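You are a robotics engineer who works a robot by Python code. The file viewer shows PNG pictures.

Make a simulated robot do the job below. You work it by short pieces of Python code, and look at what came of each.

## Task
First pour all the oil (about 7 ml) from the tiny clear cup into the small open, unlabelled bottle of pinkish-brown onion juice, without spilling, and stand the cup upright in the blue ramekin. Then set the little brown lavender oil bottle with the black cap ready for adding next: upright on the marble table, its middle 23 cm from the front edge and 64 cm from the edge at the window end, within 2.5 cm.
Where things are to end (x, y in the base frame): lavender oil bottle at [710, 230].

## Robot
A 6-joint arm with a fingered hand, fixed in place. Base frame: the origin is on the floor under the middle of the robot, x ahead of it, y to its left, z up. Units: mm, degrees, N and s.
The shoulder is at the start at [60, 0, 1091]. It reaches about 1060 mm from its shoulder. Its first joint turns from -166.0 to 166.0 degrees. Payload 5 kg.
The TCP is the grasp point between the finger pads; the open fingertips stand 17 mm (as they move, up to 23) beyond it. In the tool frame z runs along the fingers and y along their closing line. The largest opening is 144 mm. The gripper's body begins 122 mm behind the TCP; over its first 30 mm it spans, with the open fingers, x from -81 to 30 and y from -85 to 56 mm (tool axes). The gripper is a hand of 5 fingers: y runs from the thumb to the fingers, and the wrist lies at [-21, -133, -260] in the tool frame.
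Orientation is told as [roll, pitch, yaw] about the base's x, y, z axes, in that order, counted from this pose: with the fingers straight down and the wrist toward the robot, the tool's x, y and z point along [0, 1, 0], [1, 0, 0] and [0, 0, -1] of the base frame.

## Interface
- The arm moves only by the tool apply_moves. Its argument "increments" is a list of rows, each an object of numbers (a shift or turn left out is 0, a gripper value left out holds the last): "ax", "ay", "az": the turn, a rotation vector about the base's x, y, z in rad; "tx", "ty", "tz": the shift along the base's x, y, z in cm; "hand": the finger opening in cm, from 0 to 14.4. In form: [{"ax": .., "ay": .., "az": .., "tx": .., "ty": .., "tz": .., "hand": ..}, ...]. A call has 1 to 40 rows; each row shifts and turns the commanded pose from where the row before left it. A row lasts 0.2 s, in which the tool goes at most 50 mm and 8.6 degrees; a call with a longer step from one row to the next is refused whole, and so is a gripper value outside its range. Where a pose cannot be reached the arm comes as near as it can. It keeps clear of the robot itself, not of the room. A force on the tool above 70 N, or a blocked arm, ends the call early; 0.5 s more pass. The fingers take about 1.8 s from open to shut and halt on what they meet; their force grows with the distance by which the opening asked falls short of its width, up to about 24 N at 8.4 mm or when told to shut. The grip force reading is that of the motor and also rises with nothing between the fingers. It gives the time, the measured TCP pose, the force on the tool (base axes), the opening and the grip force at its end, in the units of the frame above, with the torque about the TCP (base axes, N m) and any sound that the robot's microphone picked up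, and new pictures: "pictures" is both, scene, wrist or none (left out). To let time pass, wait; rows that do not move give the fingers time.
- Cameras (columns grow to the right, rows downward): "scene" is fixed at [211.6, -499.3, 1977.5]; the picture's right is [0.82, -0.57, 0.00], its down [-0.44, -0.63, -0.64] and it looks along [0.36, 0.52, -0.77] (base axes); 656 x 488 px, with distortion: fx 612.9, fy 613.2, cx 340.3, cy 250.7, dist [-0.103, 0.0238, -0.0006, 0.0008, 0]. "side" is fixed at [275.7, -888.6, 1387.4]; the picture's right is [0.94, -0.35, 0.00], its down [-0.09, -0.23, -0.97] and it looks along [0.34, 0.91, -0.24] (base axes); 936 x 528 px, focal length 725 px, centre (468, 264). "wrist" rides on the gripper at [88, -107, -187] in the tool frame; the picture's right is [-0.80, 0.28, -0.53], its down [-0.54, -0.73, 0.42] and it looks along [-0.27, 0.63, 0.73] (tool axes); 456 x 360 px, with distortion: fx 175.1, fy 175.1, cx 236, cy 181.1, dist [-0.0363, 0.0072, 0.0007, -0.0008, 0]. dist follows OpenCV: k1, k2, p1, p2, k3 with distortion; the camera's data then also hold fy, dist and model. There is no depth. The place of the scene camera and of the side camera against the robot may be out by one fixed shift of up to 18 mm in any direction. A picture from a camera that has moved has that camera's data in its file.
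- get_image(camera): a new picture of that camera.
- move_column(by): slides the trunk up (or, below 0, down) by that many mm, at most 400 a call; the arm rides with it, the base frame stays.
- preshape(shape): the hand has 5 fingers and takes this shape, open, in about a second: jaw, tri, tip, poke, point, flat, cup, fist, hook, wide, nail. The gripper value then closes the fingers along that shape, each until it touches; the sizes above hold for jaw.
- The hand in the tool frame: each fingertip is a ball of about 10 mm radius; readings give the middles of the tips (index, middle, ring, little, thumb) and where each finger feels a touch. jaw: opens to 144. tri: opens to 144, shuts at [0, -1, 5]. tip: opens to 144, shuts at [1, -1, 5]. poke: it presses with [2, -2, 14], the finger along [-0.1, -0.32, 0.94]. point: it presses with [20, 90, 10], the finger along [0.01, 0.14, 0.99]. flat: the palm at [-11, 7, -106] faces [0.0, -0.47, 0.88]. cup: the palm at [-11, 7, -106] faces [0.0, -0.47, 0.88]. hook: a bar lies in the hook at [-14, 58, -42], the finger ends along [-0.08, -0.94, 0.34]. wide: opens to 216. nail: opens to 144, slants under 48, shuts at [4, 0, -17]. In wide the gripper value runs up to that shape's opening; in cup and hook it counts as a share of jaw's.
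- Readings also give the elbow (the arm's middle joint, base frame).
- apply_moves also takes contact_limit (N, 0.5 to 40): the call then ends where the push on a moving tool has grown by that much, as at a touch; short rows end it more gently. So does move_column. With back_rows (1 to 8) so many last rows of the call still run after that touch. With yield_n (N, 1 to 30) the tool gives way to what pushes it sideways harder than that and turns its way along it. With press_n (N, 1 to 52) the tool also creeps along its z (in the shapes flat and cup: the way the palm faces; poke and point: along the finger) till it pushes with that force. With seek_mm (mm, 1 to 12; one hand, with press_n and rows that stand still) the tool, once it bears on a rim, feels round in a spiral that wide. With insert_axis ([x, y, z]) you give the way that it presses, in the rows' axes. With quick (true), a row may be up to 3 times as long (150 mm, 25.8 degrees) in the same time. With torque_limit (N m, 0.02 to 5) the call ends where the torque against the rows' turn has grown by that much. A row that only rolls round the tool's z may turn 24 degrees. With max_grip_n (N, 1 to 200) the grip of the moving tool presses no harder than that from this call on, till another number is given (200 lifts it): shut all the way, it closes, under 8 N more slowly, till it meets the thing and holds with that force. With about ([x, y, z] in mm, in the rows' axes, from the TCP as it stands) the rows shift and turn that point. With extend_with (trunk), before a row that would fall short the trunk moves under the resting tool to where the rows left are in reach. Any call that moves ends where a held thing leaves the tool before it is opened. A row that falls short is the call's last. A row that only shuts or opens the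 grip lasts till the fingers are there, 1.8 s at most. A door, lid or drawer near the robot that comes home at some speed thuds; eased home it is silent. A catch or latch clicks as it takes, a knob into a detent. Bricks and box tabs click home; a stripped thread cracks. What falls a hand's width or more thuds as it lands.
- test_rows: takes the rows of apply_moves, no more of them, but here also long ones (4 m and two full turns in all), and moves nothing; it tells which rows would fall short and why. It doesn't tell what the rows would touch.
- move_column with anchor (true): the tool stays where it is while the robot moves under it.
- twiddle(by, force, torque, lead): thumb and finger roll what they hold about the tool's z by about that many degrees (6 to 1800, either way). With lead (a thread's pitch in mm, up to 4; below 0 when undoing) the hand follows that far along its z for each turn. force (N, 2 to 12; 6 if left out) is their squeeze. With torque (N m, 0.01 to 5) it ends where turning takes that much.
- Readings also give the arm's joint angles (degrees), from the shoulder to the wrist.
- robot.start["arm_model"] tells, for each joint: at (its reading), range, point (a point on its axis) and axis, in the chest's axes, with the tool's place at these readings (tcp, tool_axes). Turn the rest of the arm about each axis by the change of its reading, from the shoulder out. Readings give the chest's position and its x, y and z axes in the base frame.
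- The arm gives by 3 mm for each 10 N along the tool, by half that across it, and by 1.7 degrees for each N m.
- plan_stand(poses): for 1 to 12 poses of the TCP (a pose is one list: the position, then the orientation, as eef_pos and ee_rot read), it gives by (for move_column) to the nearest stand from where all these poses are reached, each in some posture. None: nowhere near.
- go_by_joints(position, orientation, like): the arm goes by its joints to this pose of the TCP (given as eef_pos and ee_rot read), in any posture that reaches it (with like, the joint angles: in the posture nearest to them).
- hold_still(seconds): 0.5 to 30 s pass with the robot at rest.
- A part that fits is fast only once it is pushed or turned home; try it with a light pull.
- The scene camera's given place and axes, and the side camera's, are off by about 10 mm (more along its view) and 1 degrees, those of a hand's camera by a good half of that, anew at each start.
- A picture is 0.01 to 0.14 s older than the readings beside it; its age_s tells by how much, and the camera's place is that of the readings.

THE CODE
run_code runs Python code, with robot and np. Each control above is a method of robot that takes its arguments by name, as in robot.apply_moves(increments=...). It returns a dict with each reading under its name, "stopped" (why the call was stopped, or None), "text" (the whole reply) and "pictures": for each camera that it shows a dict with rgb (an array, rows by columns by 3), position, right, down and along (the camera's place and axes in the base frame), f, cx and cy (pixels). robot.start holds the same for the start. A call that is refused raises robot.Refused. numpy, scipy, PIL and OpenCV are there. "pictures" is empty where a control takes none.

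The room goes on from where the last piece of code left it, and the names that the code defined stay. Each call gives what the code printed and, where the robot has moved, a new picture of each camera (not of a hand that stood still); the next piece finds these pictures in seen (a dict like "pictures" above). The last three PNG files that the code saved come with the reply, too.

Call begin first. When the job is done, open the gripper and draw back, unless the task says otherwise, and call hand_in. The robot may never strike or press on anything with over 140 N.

Request:
begin()

```text
The code runs in /workdir/runs/start0.
clock: 0.0
eef_pos: [414.4, -191.1, 1309.3]
ee_rot: [-0.1, 0.0, 0.0]
contact_force: [0.0, 0.6, 0.8]
torque: [-0.01, 0.07, -0.02]
grip_width: 143.7
grasp_force: 0.0
shape: jaw
fingertips: [[9.0, 80.4, 5.2], [-15.9, 82.0, 6.1], [-39.7, 82.5, -0.1], [-60.6, 79.9, -26.1], [0.0, -82.6, 2.6]]
joint angles: [43.8, -20.0, 0.0, 96.6, -1.6, 91.0, -70.8]
elbow: [-2.2, 56.5, 1436.7]
trunk travel left (down, up): [-500.0, 90.0]
chest position: [0.1, -0.3, 1090.6]
chest axes: [[1.0, 0.0, -0.0001], [0.0, 1.0, -0.0001], [0.0001, 0.0001, 1.0]]
at 0 s; pictures: scene, wrist, side
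```

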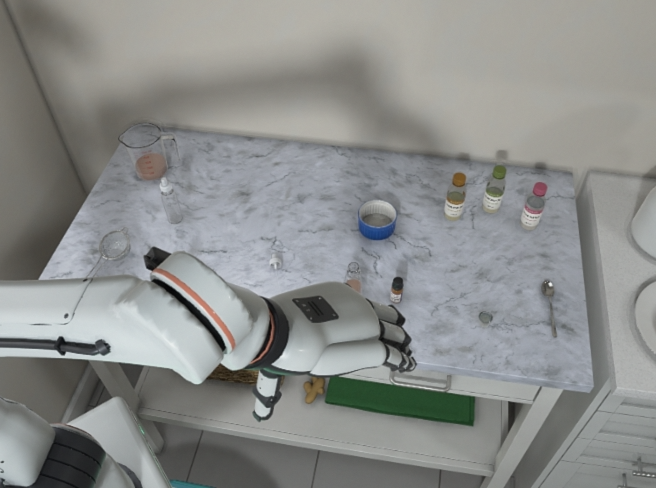

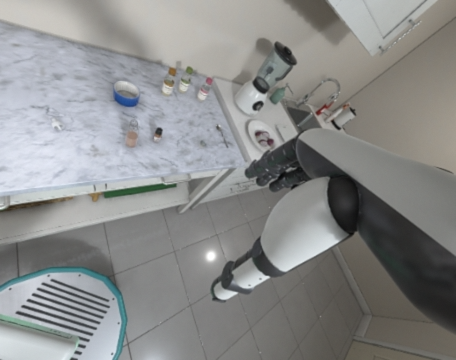

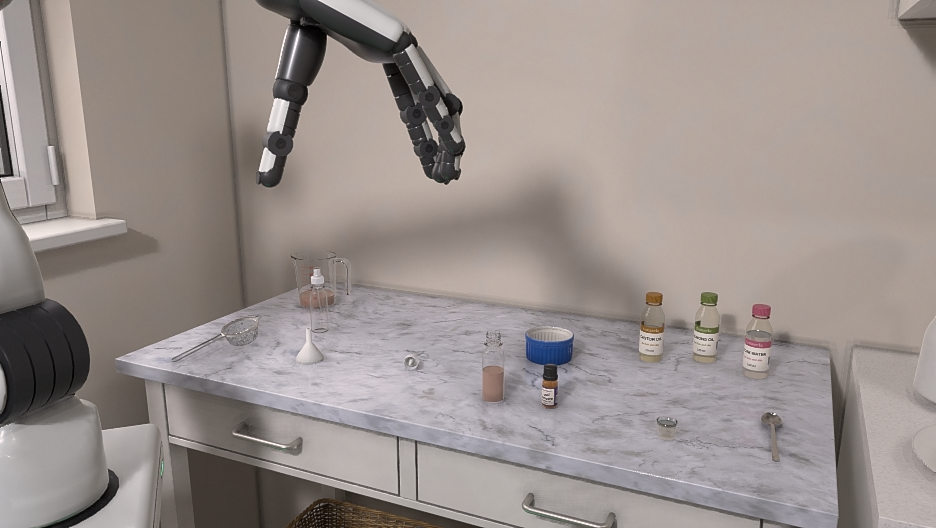

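```python
import numpy as np, cv2, json
from PIL import Image
s=robot.start
for k,v in s.items():
    if k not in('pictures','text'): print(k,v)
for k,v in s['pictures'].items():
    print(k,{a:(b if a!='rgb' else b.shape) for a,b in v.items()})
def crop(p,x0,y0,x1,y1,sc,name):
    im=Image.fromarray(p['rgb'][y0:y1,x0:x1]).resize(((x1-x0)*sc,(y1-y0)*sc),Image.BICUBIC); im.save(name)
crop(s['pictures']['side'],440,280,800,480,4,'a.png')
crop(s['pictures']['scene'],320,160,600,360,4,'b.png')
```

```text
stopped None
clock 0.0
eef_pos [414.4, -191.1, 1309.3]
ee_rot [-0.1, 0.0, 0.0]
contact_force [0.0, 0.6, 0.8]
torque [-0.01, 0.07, -0.02]
grip_width 143.7
grasp_force 0.0
shape jaw
fingertips [[9.0, 80.4, 5.2], [-15.9, 82.0, 6.1], [-39.7, 82.5, -0.1], [-60.6, 79.9, -26.1], [0.0, -82.6, 2.6]]
joint angles [43.8, -20.0, 0.0, 96.6, -1.6, 91.0, -70.8]
elbow [-2.2, 56.5, 1436.7]
trunk travel left (down, up) [-500.0, 90.0]
chest position [0.1, -0.3, 1090.6]
chest axes [[1.0, 0.0, -0.0001], [0.0, 1.0, -0.0001], [0.0001, 0.0001, 1.0]]
arm_model {'at': [43.79, -20.04, 0.0, 96.59, -1.61, 91.03, -70.83], 'range': [[-164.0, 164.0], [-84.0, 118.0], [0.0, 0.0], [2.0, 147.0], [-164.0, 164.0], [-164.0, 164.0], [-172.0, 172.0]], 'point': [[59.9, -0.1, -171.4], [59.9, -0.1, 0.3], [33.6, 25.1, 99.9], [-1.1, 58.3, 346.0], [84.5, -23.7, 414.6], [280.3, -211.5, 479.5], [322.4, -211.5, 423.6]], 'axis': [[0.0001, 0.0001, -1.0], [0.692, 0.7219, 0.0001], [0.0, 0.0, 0.0], [0.692, 0.7219, 0.0001], [0.7021, -0.673, 0.2327], [0.9542, 0.2843, 0.0929], [0.6019, 0.0, -0.7986]], 'slides': [False, False, False, False, False, False, False], 'tcp': [413.7, -190.2, 219.3], 'tool_axes': [[0.0, 1.0, 0.0001], [1.0, 0.0, 0.0001], [0.0001, 0.0001, -1.0]]}
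scene {'position': array([ 211.6, -499.3, 1977.5]), 'right': array([ 0.8226, -0.5686,  0.    ]), 'down': array([-0.4381, -0.6338, -0.6375]), 'along': array([ 0.3624,  0.5244, -0.7705]), 'f': 612.9, 'cx': 340.3, 'cy': 250.7, 'fy': 613.2, 'dist': array([-0.103 ,  0.0238, -0.0006,  0.0008,  0.    ]), 'model': 'radial', 'age_s': 0.11, 'rgb': (488, 656, 3)}
wrist {'position': array([ 308.5, -102.3, 1498. ]), 'right': array([ 0.2835, -0.7959,  0.5351]), 'down': array([-0.7265, -0.5424, -0.422 ]), 'along': array([ 0.626 , -0.2692, -0.7319]), 'f': 175.1, 'cx': 236.0, 'cy': 181.1, 'fy': 175.1, 'dist': array([-0.0363,  0.0072,  0.0007, -0.0008,  0.    ]), 'model': 'radial', 'age_s': 0.097, 'rgb': (360, 456, 3)}
side {'position': array([ 275.7, -888.6, 1387.4]), 'right': array([ 0.9371, -0.3491,  0.    ]), 'down': array([-0.085 , -0.2283, -0.9699]), 'along': array([ 0.3386,  0.9089, -0.2436]), 'f': 725.3, 'cx': 468.0, 'cy': 264.0, 'age_s': 0.095, 'rgb': (528, 936, 3)}
at 0 s; pictures: a.png, b.png
```

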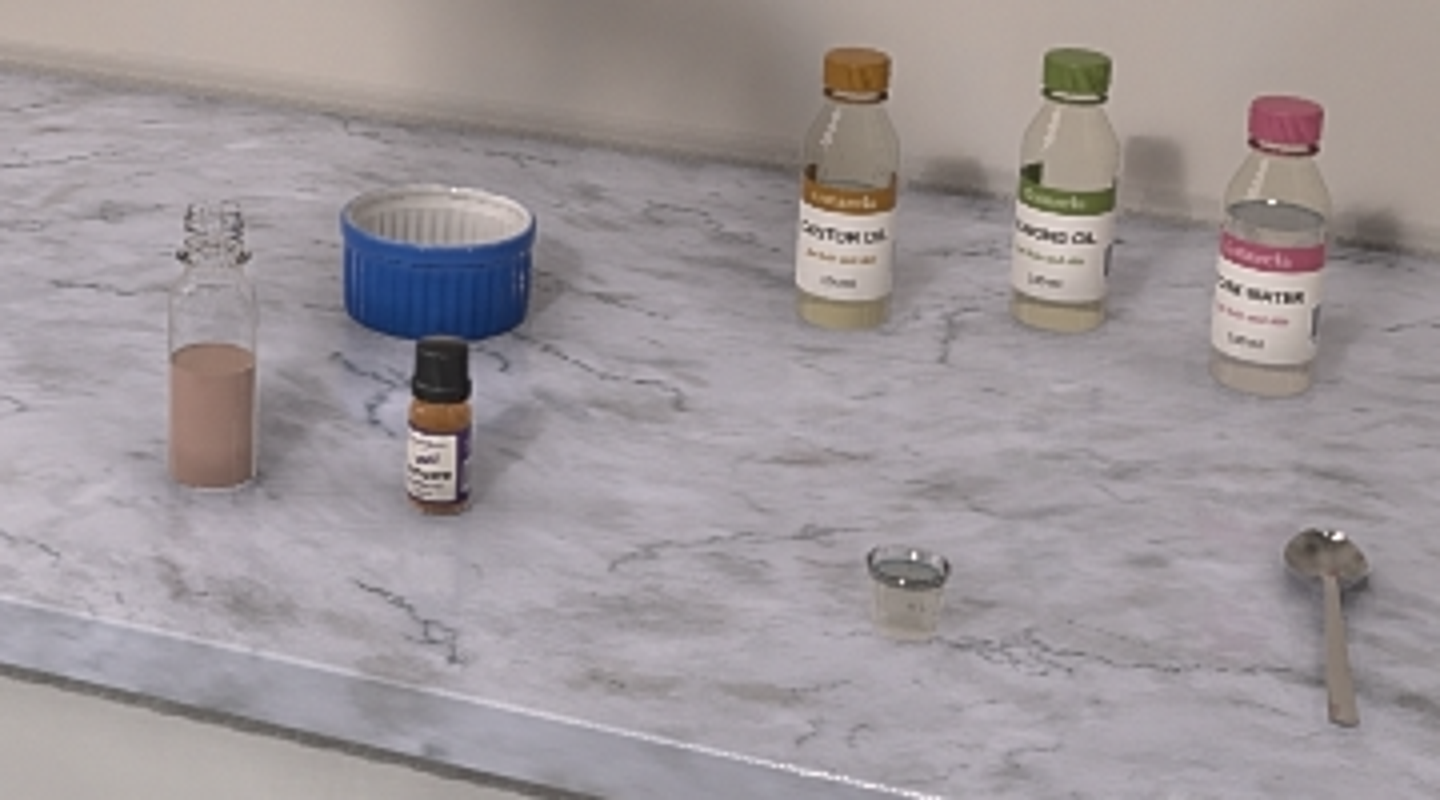

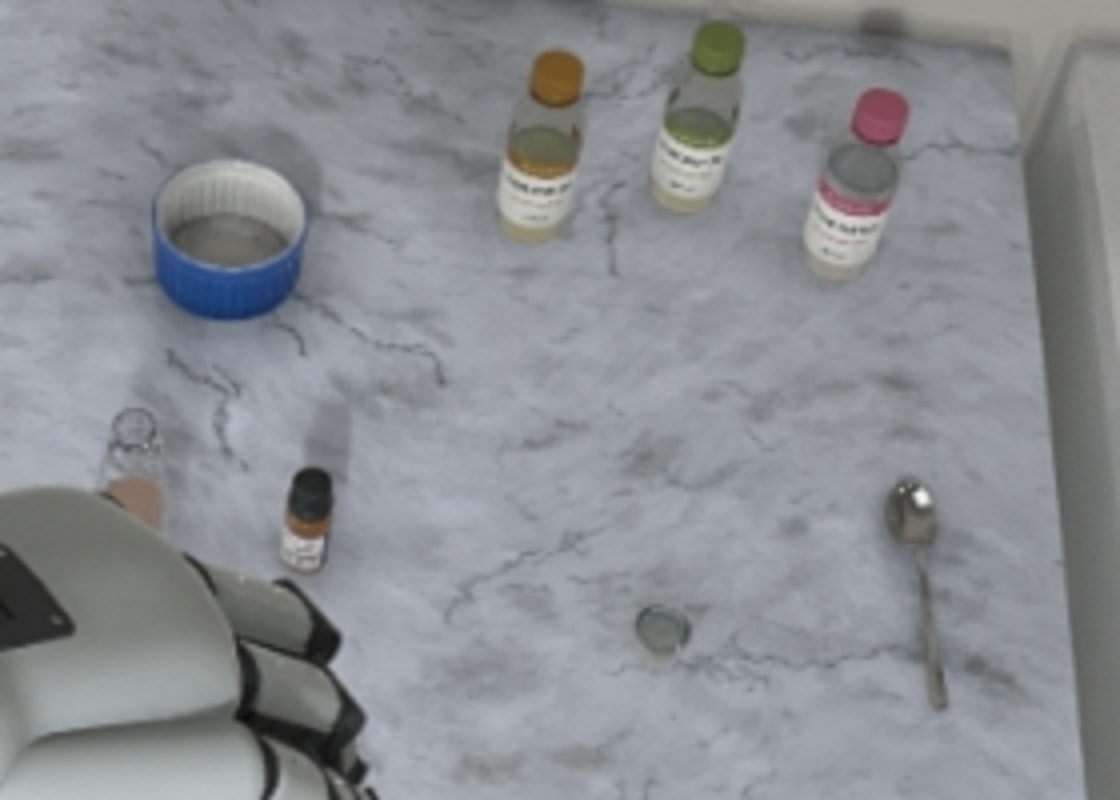

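```python
def ray(p,u,v):
    if 'dist' in p:
        K=np.array([[p['f'],0,p['cx']],[0,p.get('fy',p['f']),p['cy']],[0,0,1]])
        xy=cv2.undistortPointsIter(np.array([[[u,v]]],float),K,np.array(p['dist'],float),None,None,(3,100,1e-9))[0,0]
    else: xy=[(u-p['cx'])/p['f'],(v-p['cy'])/p['f']]
    d=p['right']*xy[0]+p['down']*xy[1]+p['along']
    return np.array(p['position'],float),d/np.linalg.norm(d)
def proj(p,X):
    X=np.atleast_2d(X)-p['position']
    c=np.stack([X@p['right'],X@p['down'],X@p['along']],1)
    x=c[:,0]/c[:,2];y=c[:,1]/c[:,2]
    if 'dist' in p:
        k1,k2,p1,p2,k3=p['dist'];r2=x*x+y*y;f=1+k1*r2+k2*r2*r2+k3*r2**3
        x,y=x*f+2*p1*x*y+p2*(r2+2*x*x),y*f+p1*(r2+2*y*y)+2*p2*x*y
    return np.stack([p['f']*x+p['cx'],p.get('fy',p['f'])*y+p['cy']],1)
def tri(obs):
    A=np.zeros((3,3));b=np.zeros(3);R=[]
    for p,u,v in obs:
        o,d=ray(p,u,v);M=np.eye(3)-np.outer(d,d);A+=M;b+=M@o;R.append((o,M))
    X=np.linalg.solve(A,b)
    return X.round(1),[round(float(np.linalg.norm(M@(X-o))),1) for o,M in R]
def onz(p,u,v,z):
    o,d=ray(p,u,v);return o+d*(z-o[2])/d[2]
P0=s['pictures'];sc,sd,wr=P0['scene'],P0['side'],P0['wrist']
def c2(x0,y0,k,u,v): return (x0+(u+.5)/k-.5,y0+(v+.5)/k-.5)
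pts={'cuprim':((663,628),(908,565)),'bottop':((133,425),(213,208)),'lavtop':((313,480),(441,345)),'lavbot':((302,557),(438,505)),'ramrim':((230,213),(438,215)),'orange':((558,70),(857,55)),'pink':((881,108),(1286,105)),'spoonend':((938,705),(1345,722))}
for k,(a,b) in pts.items():
    print(k,tri([(sc,*c2(320,160,4,*a)),(sd,*c2(440,280,4,*b))]))
print(tri([(sc,573,172),(sd,830,347)]))
for z in (850,):
  for n,(u,v) in dict(fl=(117,358),br=(830,347),fr1=(836,520),f=(640,473)).items(): print(n,onz(sd,u,v,z))
  for n,(u,v) in dict(bl=(133,123),br=(573,172),fr=(593,385),l=(42,275)).items(): print(n,onz(sc,u,v,z))
```

```text
cuprim (array([865. , -96.8, 916.8]), [7.5, 7.5])
bottop (array([ 680. ,  115.4, 1002.8]), [11.2, 11.2])
lavtop (array([756.7,  62.4, 954.8]), [9.4, 9.4])
lavbot (array([755.9,  61.5, 887.4]), [10.4, 10.4])
ramrim (array([851.4, 256.4, 931.5]), [11.2, 11.2])
orange (array([1023.6,  180.7, 1012.1]), [10.0, 10.0])
pink (array([1154.2,   53.1, 1011.9]), [8.4, 8.4])
spoonend (array([ 963.1, -207.2,  894.1]), [6.3, 6.3])
(array([1392.6,  114.6,  884.2]), [8.2, 8.2])
fl [ 92.47184929 636.80267589 850.        ]
br [1482.96110065  185.2231571   850.        ]
fr1 [ 994.81645486 -291.34426372  850.        ]
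f [ 826.71318633 -107.46256038  850.        ]
bl [ 516.94493009 1015.9336424   850.        ]
br [1419.78821575  136.64185988  850.        ]
fr [ 965.65587356 -322.95493698  850.        ]
l [117.65614654 608.43360174 850.        ]
at 0 s; pictures: none, as the robot has not moved
```

```python
from scipy.spatial.transform import Rotation as Rot
import pickle
R0=np.array([[0,1,0],[1,0,0],[0,0,-1]],float).T
def e2R(e): return Rot.from_euler('xyz',e,degrees=True).as_matrix()@R0
def R2e(R): return Rot.from_matrix(R@R0.T).as_euler('xyz',degrees=True)
def rv(v): return Rot.from_rotvec(v).as_matrix()
last=dict(s)
def upd(r,pr=True):
    global last
    last=r
    if pr: print({k:r.get(k) for k in ('stopped','clock','eef_pos','ee_rot','contact_force','grip_width','grasp_force','joint angles')})
    return r
def pose(): return np.array(last['eef_pos'],float),e2R(last['ee_rot'])
def mkrows(p0,Ra,p1,Rb,step=30,ang=6,n=None):
    d=np.array(p1,float)-p0; w=Rot.from_matrix(Rb@Ra.T).as_rotvec()
    if n is None: n=max(1,int(np.ceil(max(np.linalg.norm(d)/step,np.degrees(np.linalg.norm(w))/ang))))
    return [dict(tx=float(d[0]/n/10),ty=float(d[1]/n/10),tz=float(d[2]/n/10),ax=float(w[0]/n),ay=float(w[1]/n),az=float(w[2]/n)) for _ in range(n)]
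def move(p=None,R=None,step=30,ang=6,pr=True,**kw):
    p0,Ra=pose()
    if p is None:p=p0
    if R is None:R=Ra
    rows=mkrows(p0,Ra,p,R,step,ang)
    for i in range(0,len(rows),40):
        r=upd(robot.apply_moves(increments=rows[i:i+40],**kw),False)
        if r['stopped']: break
    return upd(r,pr)
def grip(w,**kw):
    return upd(robot.apply_moves(increments=[dict(hand=w/10),{}],**kw))
def img(c): 
    r=robot.get_image(camera=c); return r['pictures'][c]
for sh in ('tri','nail','tip'):
    r=upd(robot.preshape(shape=sh)); print(sh,r['fingertips'])
    r=grip(30); print(r['fingertips'])
    crop(img('side'),200,0,520,220,3,sh+'.png')
print(r['text'])
```

```text
{'stopped': None, 'clock': 0.9, 'eef_pos': [414.2, -191.1, 1309.5], 'ee_rot': [-0.1, 0.0, -0.1], 'contact_force': [0.1, -0.5, -0.1], 'grip_width': 143.5, 'grasp_force': 0.0, 'joint angles': [43.8, -20.1, 0.0, 96.6, -1.6, 91.0, -70.8]}
tri [[13.2, 80.5, 5.1], [-13.0, 82.2, 6.3], [-37.7, -10.1, -75.7], [-52.5, -12.9, -81.1], [0.0, -82.6, 2.6]]
{'stopped': None, 'clock': 3.8, 'eef_pos': [414.4, -191.1, 1309.3], 'ee_rot': [-0.1, 0.0, 0.0], 'contact_force': [-0.6, -1.0, -0.3], 'grip_width': 29.5, 'grasp_force': 0.0, 'joint angles': [43.8, -20.0, 0.0, 96.6, -1.6, 91.0, -70.8]}
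[[12.9, 25.1, 5.6], [-13.2, 24.8, 6.4], [-35.2, -10.3, -78.7], [-52.0, -12.1, -87.5], [-0.6, -25.7, 3.7]]
{'stopped': None, 'clock': 4.7, 'eef_pos': [414.3, -191.1, 1309.4], 'ee_rot': [-0.1, 0.0, 0.0], 'contact_force': [0.2, 0.6, 0.6], 'grip_width': 137.9, 'grasp_force': 0.2, 'joint angles': [43.8, -20.1, 0.0, 96.6, -1.6, 91.0, -70.8]}
nail [[1.1, 78.2, 4.9], [-12.1, -6.7, -62.2], [-35.2, -10.3, -78.7], [-52.0, -12.1, -87.5], [-0.4, -81.9, 2.8]]
{'stopped': None, 'clock': 6.7, 'eef_pos': [414.4, -191.1, 1309.3], 'ee_rot': [-0.1, 0.0, 0.0], 'contact_force': [0.0, 0.2, -0.5], 'grip_width': 36.6, 'grasp_force': 10.1, 'joint angles': [43.8, -20.0, 0.0, 96.6, -1.6, 91.0, -70.8]}
[[2.7, 28.2, -15.7], [-12.5, -6.7, -66.7], [-35.2, -10.3, -78.7], [-51.9, -11.1, -88.5], [1.7, -32.0, -16.8]]
{'stopped': None, 'clock': 7.7, 'eef_pos': [414.3, -191.1, 1309.3], 'ee_rot': [-0.1, 0.0, 0.0], 'contact_force': [-0.2, -0.4, 0.2], 'grip_width': 133.5, 'grasp_force': 0.0, 'joint angles': [43.8, -20.0, 0.0, 96.6, -1.6, 91.0, -70.8]}
tip [[-0.7, 77.7, 5.1], [-12.5, -6.7, -66.7], [-35.0, -9.9, -78.3], [-51.0, -12.0, -88.2], [0.4, -80.6, 2.9]]
{'stopped': None, 'clock': 10.7, 'eef_pos': [414.4, -191.1, 1309.3], 'ee_rot': [-0.1, 0.0, 0.0], 'contact_force': [0.6, -0.3, -0.3], 'grip_width': 29.5, 'grasp_force': 0.1, 'joint angles': [43.8, -20.0, 0.0, 96.6, -1.6, 91.0, -70.8]}
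[[1.5, 23.9, 5.4], [-12.0, -6.2, -66.7], [-35.0, -9.9, -78.3], [-51.1, -12.1, -87.9], [-0.3, -26.2, 4.4]]
clock: 10.7
eef_pos: [414.4, -191.1, 1309.3]
ee_rot: [-0.1, 0.0, 0.0]
contact_force: [0.6, -0.3, -0.3]
mean force: [0.11, -0.08, -0.09]
torque: [0.0, -0.04, -0.03]
grip_width: 29.5
grasp_force: 0.1
shape: tip
fingertips: [[1.5, 23.9, 5.4], [-12.0, -6.2, -66.7], [-35.0, -9.9, -78.3], [-51.1, -12.1, -87.9], [-0.3, -26.2, 4.4]]
joint angles: [43.8, -20.0, 0.0, 96.6, -1.6, 91.0, -70.8]
elbow: [-1.0, 56.1, 1436.5]
joints allow a turn about the tool's z of: [10.0, -70.0]
trunk travel left (down, up): [-500.0, 90.0]
chest position: [0.1, -0.3, 1090.6]
chest axes: [[1.0, 0.0, -0.0001], [0.0, 1.0, -0.0001], [0.0001, 0.0001, 1.0]]
at 11 s; pictures: scene, wrist, side, tri.png, nail.png, tip.png
```

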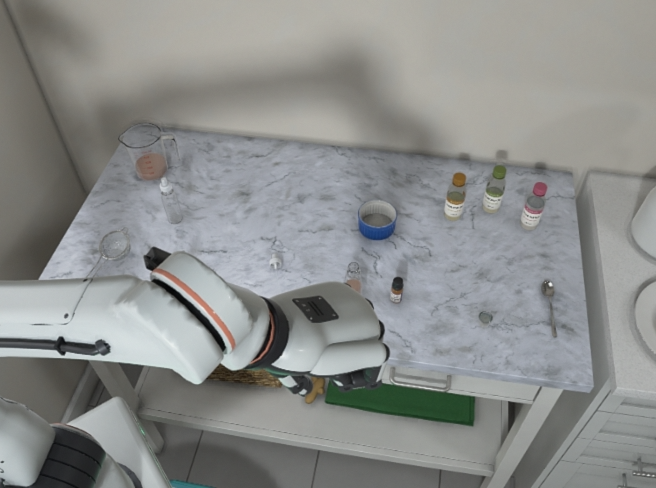

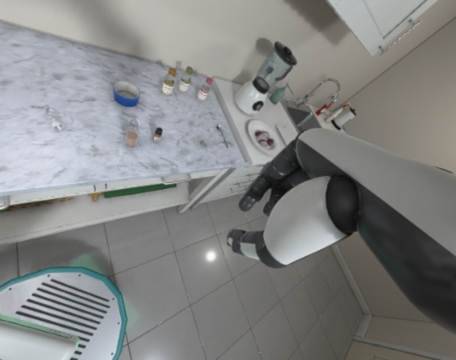

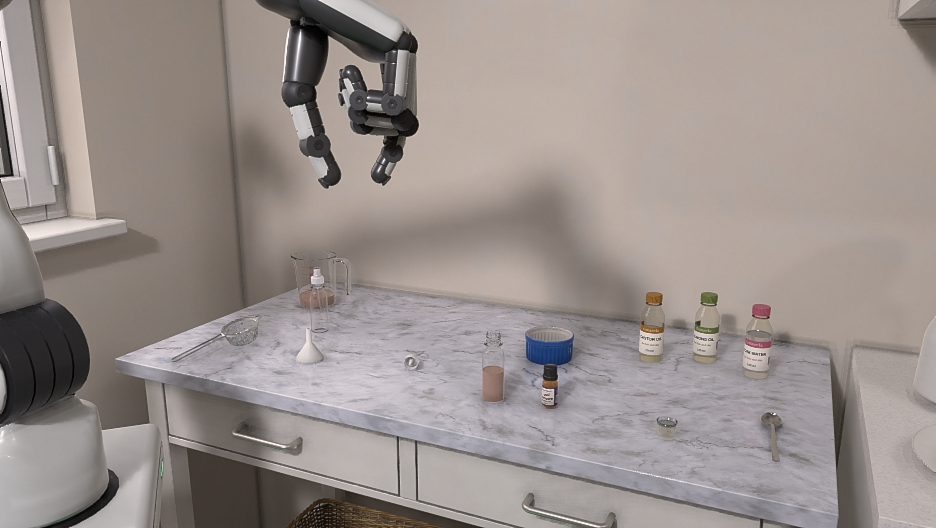

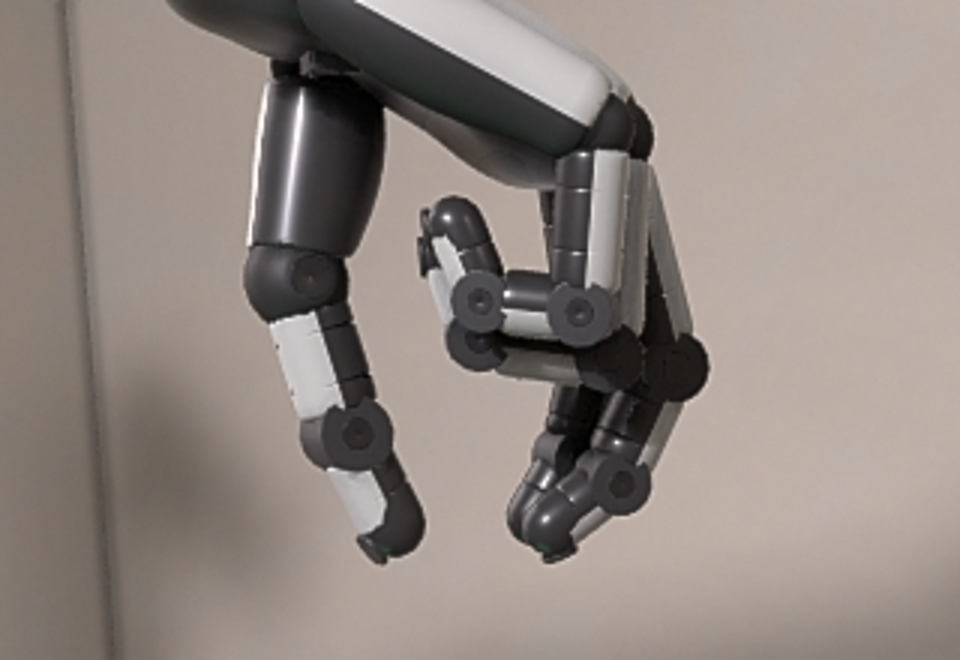

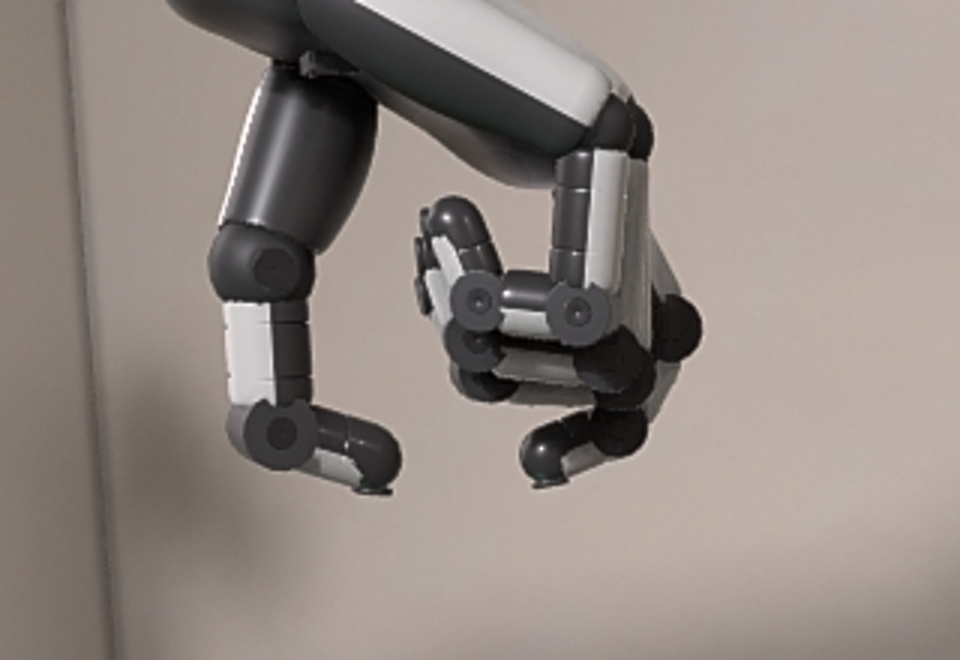

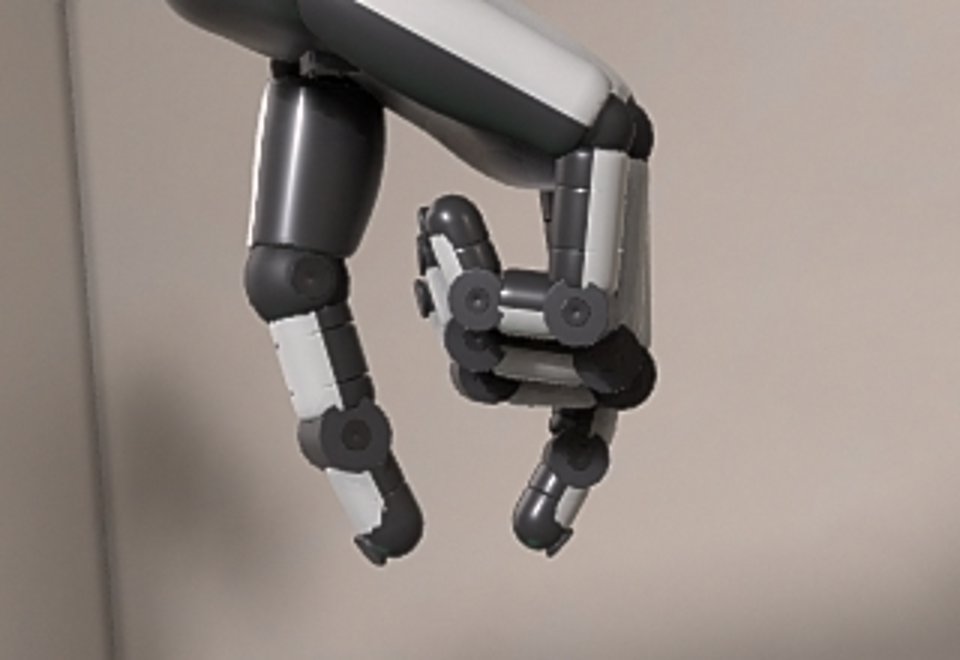

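```python
from scipy.optimize import least_squares
AM=s['arm_model']
JA=np.array(AM['at']);JP=np.array(AM['point']);JX=np.array(AM['axis']);JR=np.array(AM['range'])
TA=np.array(AM['tool_axes']).T
def fk(q,cz=1090.6,full=False):
    R=np.eye(3);t=np.zeros(3);pts=[]
    for i in range(7):
        pts.append(R@JP[i]+t+[0,0,cz])
        if i==2: continue
        Ri=rv(JX[i]/np.linalg.norm(JX[i])*np.radians(q[i]-JA[i]))
        t=R@(JP[i]-Ri@JP[i])+t;R=R@Ri
    p=R@np.array(AM['tcp'])+t+[0,0,cz]
    return (p,R@TA,np.array(pts)) if full else (p,R@TA)
idx=[0,1,3,4,5,6]
def ik(p,R,q0,cz=1090.6):
    def f(x):
        q=np.zeros(7);q[idx]=x
        pp,RR=fk(q,cz)
        return np.r_[pp-p,300*Rot.from_matrix(RR@R.T).as_rotvec()]
    x0=np.clip(np.array(q0,float)[idx],JR[idx,0]+.01,JR[idx,1]-.01)
    r=least_squares(f,x0,bounds=(JR[idx,0],JR[idx,1]),max_nfev=40)
    q=np.zeros(7);q[idx]=r.x
    return q,np.linalg.norm(r.fun)
np.set_printoptions(suppress=True,precision=2,linewidth=160)
print(fk(last['joint angles']))
for p,e in [([600,-100,1150],[0,0,0]),([750,-100,1100],[0,0,0]),([750,0,1100],[0,0,30]),([860,-100,950],[0,0,0]),([860,-100,950],[0,-20,0]),([680,200,1100],[0,0,45])]:
    print(p,e,ik(np.array(p),e2R(e),last['joint angles']))
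```

```text
(array([ 413.84, -190.43, 1309.58]), array([[ 0.,  1., -0.],
       [ 1., -0.,  0.],
       [ 0., -0., -1.]]))
[600, -100, 1150] [0, 0, 0] (array([ 16.58,  -4.07,   0.  , 104.57,   0.47,  51.92, -37.26]), np.float64(3.4363347531256583e-13))
[750, -100, 1100] [0, 0, 0] (array([ 12.27,  20.51,   0.  ,  81.68,  -1.8 ,  48.88, -30.9 ]), np.float64(2.416701964182712e-13))
[750, 0, 1100] [0, 0, 30] (array([  8.26,  24.26,   0.  ,  76.36,  11.61,  61.19, -66.76]), np.float64(1.932981204014208e-13))
[860, -100, 950] [0, 0, 0] (array([ 10.3 ,  45.18,   0.  ,  64.64,   0.83,  39.62, -27.65]), np.float64(3.320575862652741e-13))
[860, -100, 950] [0, -20, 0] (array([  11.7 ,   36.19,    0.  ,   89.  ,   96.5 ,   11.45, -108.82]), np.float64(2.627445646358454e-13))
[680, 200, 1100] [0, 0, 45] (array([ -9.53,  16.93,   0.  ,  86.57,  12.72,  56.6 , -63.98]), np.float64(2.7626443088801075e-13))
at 11 s; pictures: none, as the robot has not moved
```

```python
DATA=[]
def snap(tag='',cams=('wrist','scene','side')):
    r=upd(robot.hold_still(seconds=0.5),False)
    d=dict(tag=tag,p=np.array(r['eef_pos']),R=e2R(r['ee_rot']),tips=np.array(r['fingertips']),q=r['joint angles'])
    for c in cams: d[c]=img(c)
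    DATA.append(d); return d
snap('start')
move([600,-130,1200],e2R([0,0,0]));snap()
move([760,-130,1080],e2R([0,0,0]));snap()
```

```text
{'stopped': None, 'clock': 14.0, 'eef_pos': [600.6, -129.0, 1200.4], 'ee_rot': [-0.1, 0.0, 0.0], 'contact_force': [0.9, 0.0, 0.4], 'grip_width': 29.4, 'grasp_force': 0.1, 'joint angles': [20.2, -2.7, 0.0, 96.1, -1.2, 61.2, -42.3]}
{'stopped': None, 'clock': 16.9, 'eef_pos': [758.8, -129.7, 1077.8], 'ee_rot': [-0.1, 0.1, 0.0], 'contact_force': [0.2, -0.4, -0.1], 'grip_width': 29.4, 'grasp_force': 0.0, 'joint angles': [15.0, 23.4, 0.0, 80.5, 1.4, 47.5, -35.0]}
at 17 s; pictures: scene, wrist, side
```

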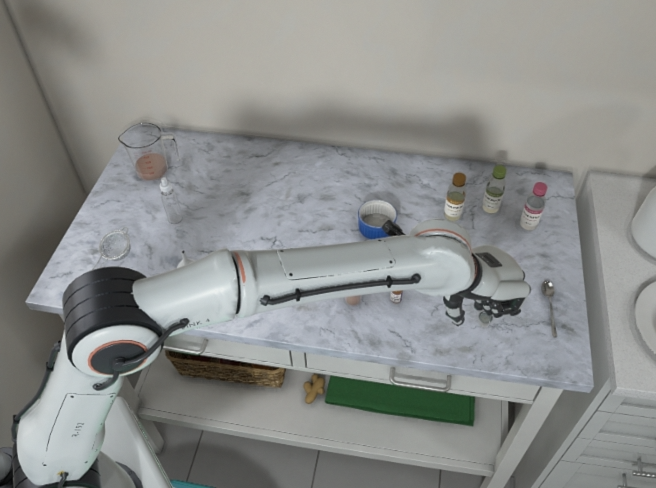

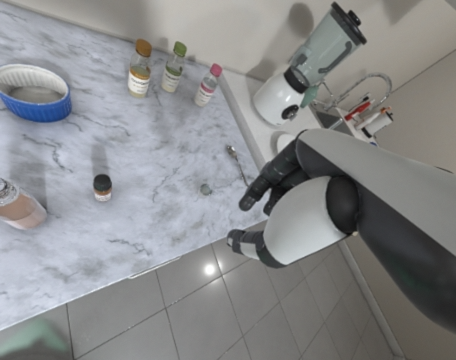

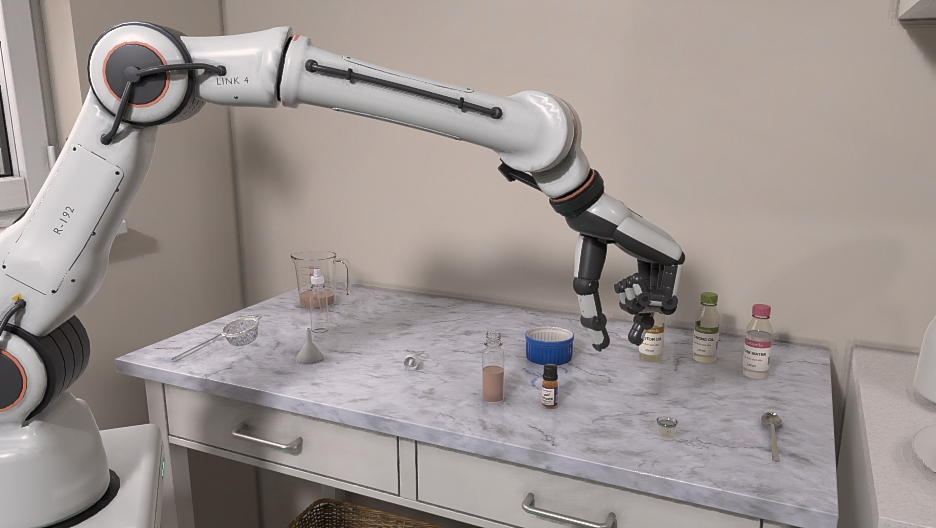

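```python
plan=[([780,-130,1080],[0,25,0]),([800,-50,1080],[-15,20,-30]),([700,0,1080],[-15,25,-30]),([650,50,1090],[0,25,0]),([620,120,1090],[-10,15,30]),([680,120,1090],[0,20,70]),([800,-30,1080],[0,20,70]),([850,-150,1060],[0,15,70]),([800,-150,1040],[0,20,30])]
q=last['joint angles']
for p,e in plan:
    q,err=ik(np.array(p),e2R(e),q);print(p,e,q,round(err,2),fk(q,full=True)[2][5])
```

```text
[780, -130, 1080] [0, 25, 0] [ 12.04  62.37   0.    11.77 -35.15 114.06 -49.2 ] 7.24 [ 759.52 -149.36 1370.11]
[800, -50, 1080] [-15, 20, -30] [ -0.77  62.86   0.    11.78 -58.1  115.84 -18.53] 9.94 [ 777.55    9.55 1364.03]
[700, 0, 1080] [-15, 25, -30] [ -4.1   36.72   0.    56.23 -48.23 100.43  -3.25] 0.0 [ 712.72   46.72 1369.15]
[650, 50, 1090] [0, 25, 0] [ -2.85  21.94   0.    76.6  -24.26  82.31 -20.6 ] 0.0 [ 639.09   28.75 1382.2 ]
[620, 120, 1090] [-10, 15, 30] [-12.58   9.81   0.    93.63 -18.08  61.89 -37.99] 0.0 [ 554.57  110.22 1375.61]
[680, 120, 1090] [0, 20, 70] [ -7.15  32.01   0.    62.05 -12.72  93.78 -93.08] 0.0 [ 687.57   78.58 1380.14]
[800, -30, 1080] [0, 20, 70] [   5.51   62.88    0.     11.77  -24.39  120.32 -113.28] 24.66 [ 774.39  -69.11 1363.75]
[850, -150, 1060] [0, 15, 70] [  15.44   65.57    0.     11.77  -14.12  111.79 -118.79] 64.73 [ 763.37 -194.39 1329.82]
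[800, -150, 1040] [0, 20, 30] [ 14.55  65.73   0.    11.77 -22.75 108.09 -77.89] 9.23 [ 766.95 -183.66 1327.74]
at 17 s; pictures: none, as the robot has not moved
```

```python
r=upd(robot.move_column(by=80))
CZ=r['chest position'][2];print(CZ)
plan=[([740,-130,1080],[0,22,0]),([750,-50,1080],[-15,15,-30]),([680,0,1080],[-15,25,-30]),([650,50,1090],[0,25,0]),([620,120,1090],[-10,15,30]),([680,120,1090],[0,20,70]),([760,-30,1080],[0,15,70]),([780,-150,1050],[0,5,70]),([790,-150,1020],[0,15,30])]
q=last['joint angles']
for p,e in plan:
    q,err=ik(np.array(p),e2R(e),q,CZ);print(p,e,q,round(err,2))
    if err<1 and q[3]>30:
        move(p,e2R(e),step=40,ang=7,pr=False);print(last['stopped'],last['eef_pos'],last['ee_rot']);snap()
def sheet(ims,name,cols=3):
    h,w=ims[0].shape[:2];rows=(len(ims)+cols-1)//cols
    S=np.zeros((rows*h,cols*w,3),np.uint8)
    for i,m in enumerate(ims): S[i//cols*h:(i//cols+1)*h,i%cols*w:(i%cols+1)*w]=m
    Image.fromarray(S).save(name)
sheet([d['wrist']['rgb'] for d in DATA[3:]],'a.png')
```

```text
{'stopped': None, 'clock': 19.0, 'eef_pos': [757.9, -130.5, 1158.3], 'ee_rot': [-0.1, 0.1, 0.0], 'contact_force': [-0.2, -0.5, 0.3], 'grip_width': 29.4, 'grasp_force': 0.0, 'joint angles': [15.0, 23.3, 0.0, 80.4, 1.2, 47.8, -35.0]}
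1168.4
[740, -130, 1080] [0, 22, 0] [ 13.01  40.86   0.    60.08 -17.67  76.06 -35.54] 0.0
None [739.6, -128.5, 1081.7] [0.2, 22.2, -0.2]
[750, -50, 1080] [-15, 15, -30] [ -1.9   38.74   0.    64.75 -46.25  77.01  11.66] 0.0
None [751.2, -50.2, 1077.1] [-14.8, 14.6, -29.7]
[680, 0, 1080] [-15, 25, -30] [ -4.23  33.71   0.    71.83 -42.65  84.82   7.22] 0.0
None [679.4, -0.1, 1081.9] [-15.2, 25.0, -30.1]
[650, 50, 1090] [0, 25, 0] [ -2.85  23.85   0.    84.83 -19.92  69.75 -16.07] 0.0
None [650.2, 50.5, 1089.0] [-0.3, 24.9, -0.1]
[620, 120, 1090] [-10, 15, 30] [-12.58  12.67   0.   101.13 -14.63  49.52 -33.91] 0.0
None [619.9, 120.0, 1088.9] [-10.1, 15.3, 30.0]
[680, 120, 1090] [0, 20, 70] [ -7.15  33.02   0.    71.36  -6.93  81.08 -91.05] 0.0
None [679.3, 121.2, 1090.4] [0.2, 20.0, 70.2]
[760, -30, 1080] [0, 15, 70] [   7.73   49.24    0.     46.79   -7.07   95.64 -109.74] 0.0
None [759.9, -32.7, 1076.0] [0.1, 14.8, 69.8]
[780, -150, 1050] [0, 5, 70] [  20.36   66.42    0.     22.55   -4.05  111.   -125.81] 0.0
[790, -150, 1020] [0, 15, 30] [ 16.15  53.02   0.    48.62  -3.57  75.24 -72.99] 0.0
None [790.9, -149.4, 1022.0] [0.0, 15.0, 30.1]
at 37 s; pictures: scene, wrist, side, a.png
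```

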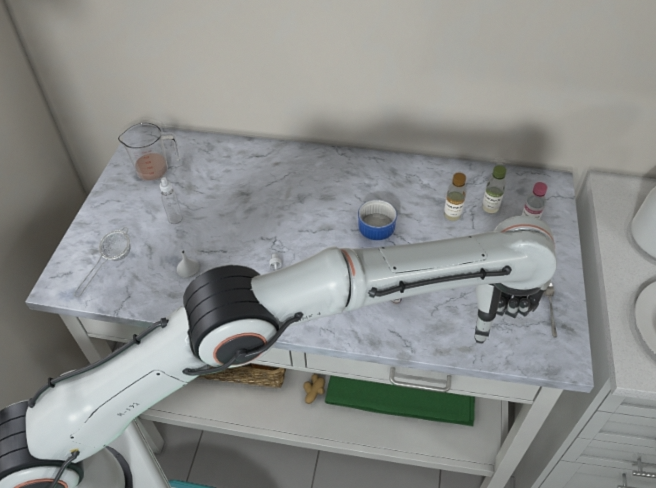

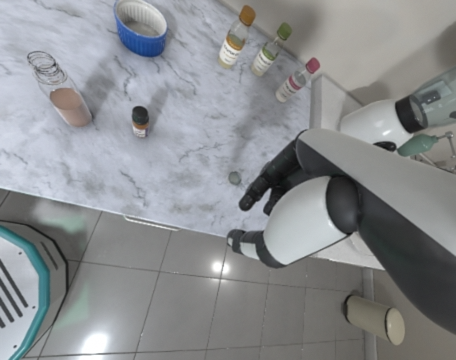

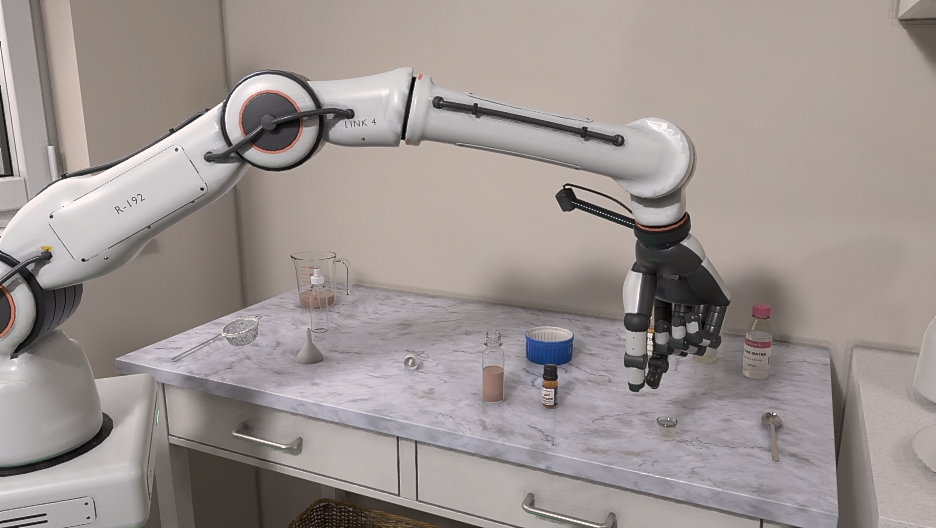

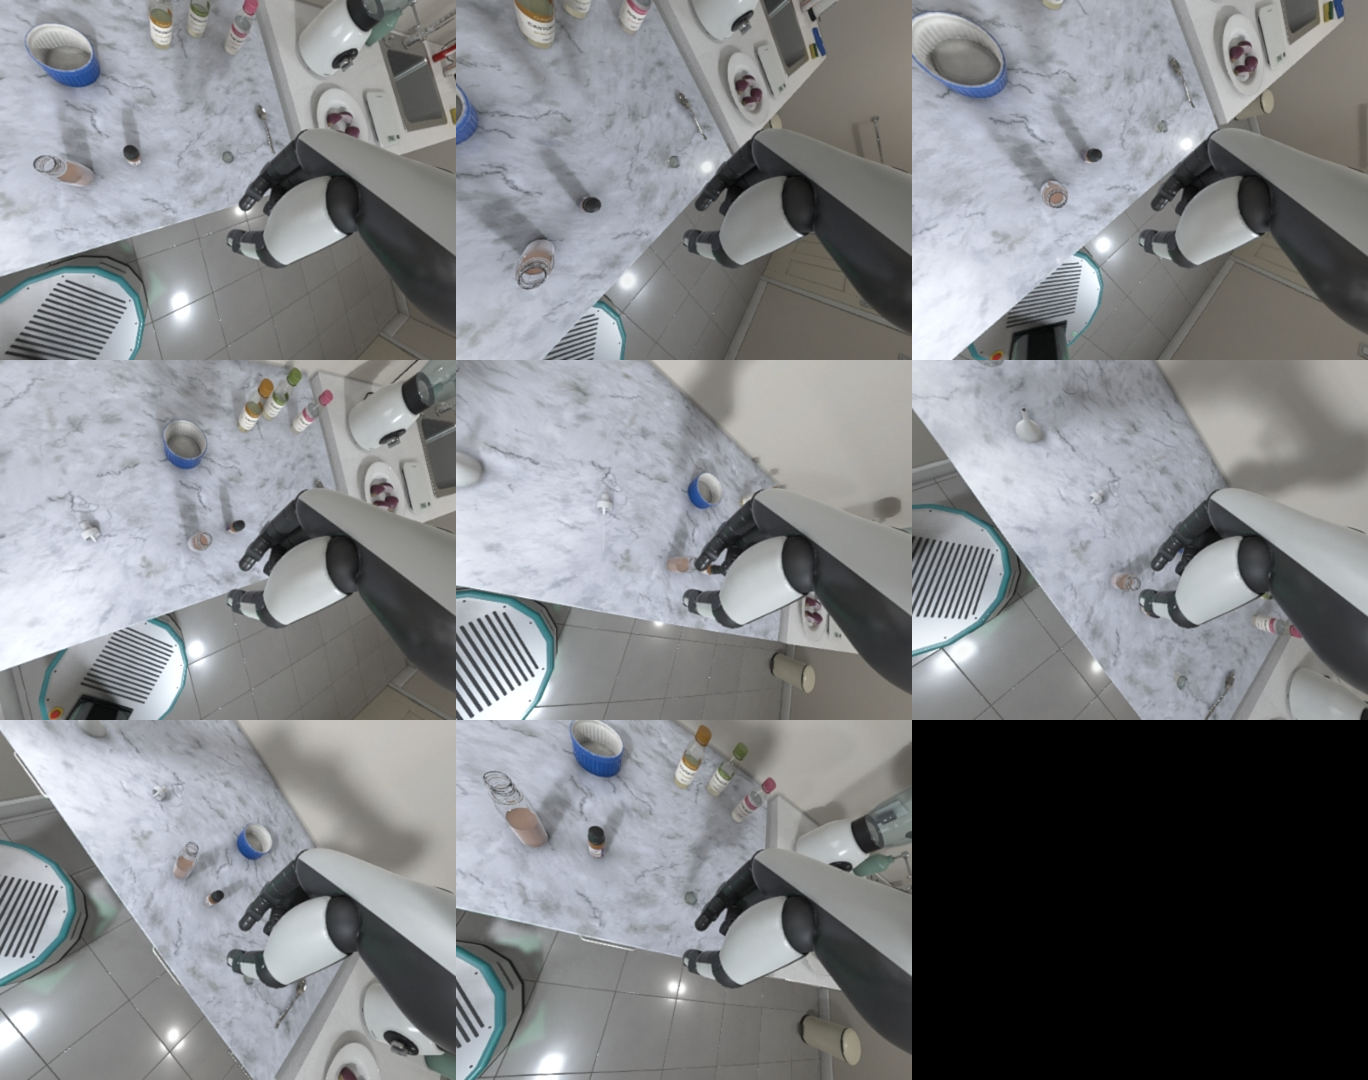

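```python
# nominal hand-eye
Ts=[];Rs=[]
for d in DATA:
    w=d['wrist'];Rc=np.stack([w['right'],w['down'],w['along']],1)
    Ts.append(d['R'].T@(w['position']-d['p']));Rs.append(d['R'].T@Rc)
print(np.array(Ts))
HE_t=np.mean(Ts,0);HE_R=Rot.from_matrix(np.array(Rs)).mean().as_matrix()
CAL=dict(wrist=np.zeros(6),scene=np.zeros(6),side=np.zeros(6),z=885.)
def cam(p,name,cal=None,extra=None):
    cal=CAL if cal is None else cal
    x=cal[name];Rc=np.stack([p['right'],p['down'],p['along']],1)
    pos=p['position']+Rc@x[:3];Rc=Rc@rv(np.radians(x[3:]))
    if extra is not None:
        pos=pos+extra[:3];Rc=rv(np.radians(extra[3:]))@Rc
    q=dict(p);q.update(position=pos,right=Rc[:,0],down=Rc[:,1],along=Rc[:,2]);return q
th=np.radians(44.5);TU=np.array([np.sin(th),-np.cos(th),0]);TV=np.array([np.cos(th),np.sin(th),0])
RES=1.25
us=np.arange(-100,900,RES);vs=np.arange(1000,460,-RES)
def ortho(c,z,mask=None):
    U,V=np.meshgrid(us,vs);X=U[...,None]*TU+V[...,None]*TV+[0,0,z]
    uv=proj(c,X.reshape(-1,3)).reshape(*U.shape,2).astype(np.float32)
    dep=(X-c['position'])@c['along']
    o=cv2.remap(c['rgb'],uv[...,0],uv[...,1],cv2.INTER_CUBIC)
    m=np.full(c['rgb'].shape[:2],255,np.uint8) if mask is None else mask
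    m=(cv2.remap(m,uv[...,0],uv[...,1],cv2.INTER_NEAREST)>0)&(dep>50)
    return o,m
WM=np.full((360,456),255,np.uint8)
cv2.fillPoly(WM,[np.array([[222,228],[236,195],[296,124],[345,124],[456,180],[456,345],[350,250],[275,275],[222,255]])],0)
views=[('wrist',d['wrist']) for d in DATA[2:]]+[('scene',P0['scene']),('side',P0['side']),('scene',DATA[-1]['scene'])]
O=[ortho(cam(p,n),885,WM if n=='wrist' else None) for n,p in views]
sheet([cv2.resize(o*m[...,None],None,fx=.6,fy=.6,interpolation=cv2.INTER_AREA) for o,m in O],'a.png')
```

```text
[[  88.47 -105.8  -188.75]
 [  86.27 -106.2  -187.35]
 [  86.77 -107.13 -187.37]
 [  86.4  -106.4  -186.38]
 [  87.41 -106.97 -187.61]
 [  86.55 -106.24 -188.56]
 [  87.12 -105.74 -187.37]
 [  88.44 -106.1  -186.56]
 [  87.42 -107.66 -187.07]
 [  86.24 -106.83 -185.62]
 [  88.35 -106.97 -189.37]]
code8:22: RuntimeWarning: overflow encountered in cast
  uv=proj(c,X.reshape(-1,3)).reshape(*U.shape,2).astype(np.float32)
at 37 s; pictures: a.png
```

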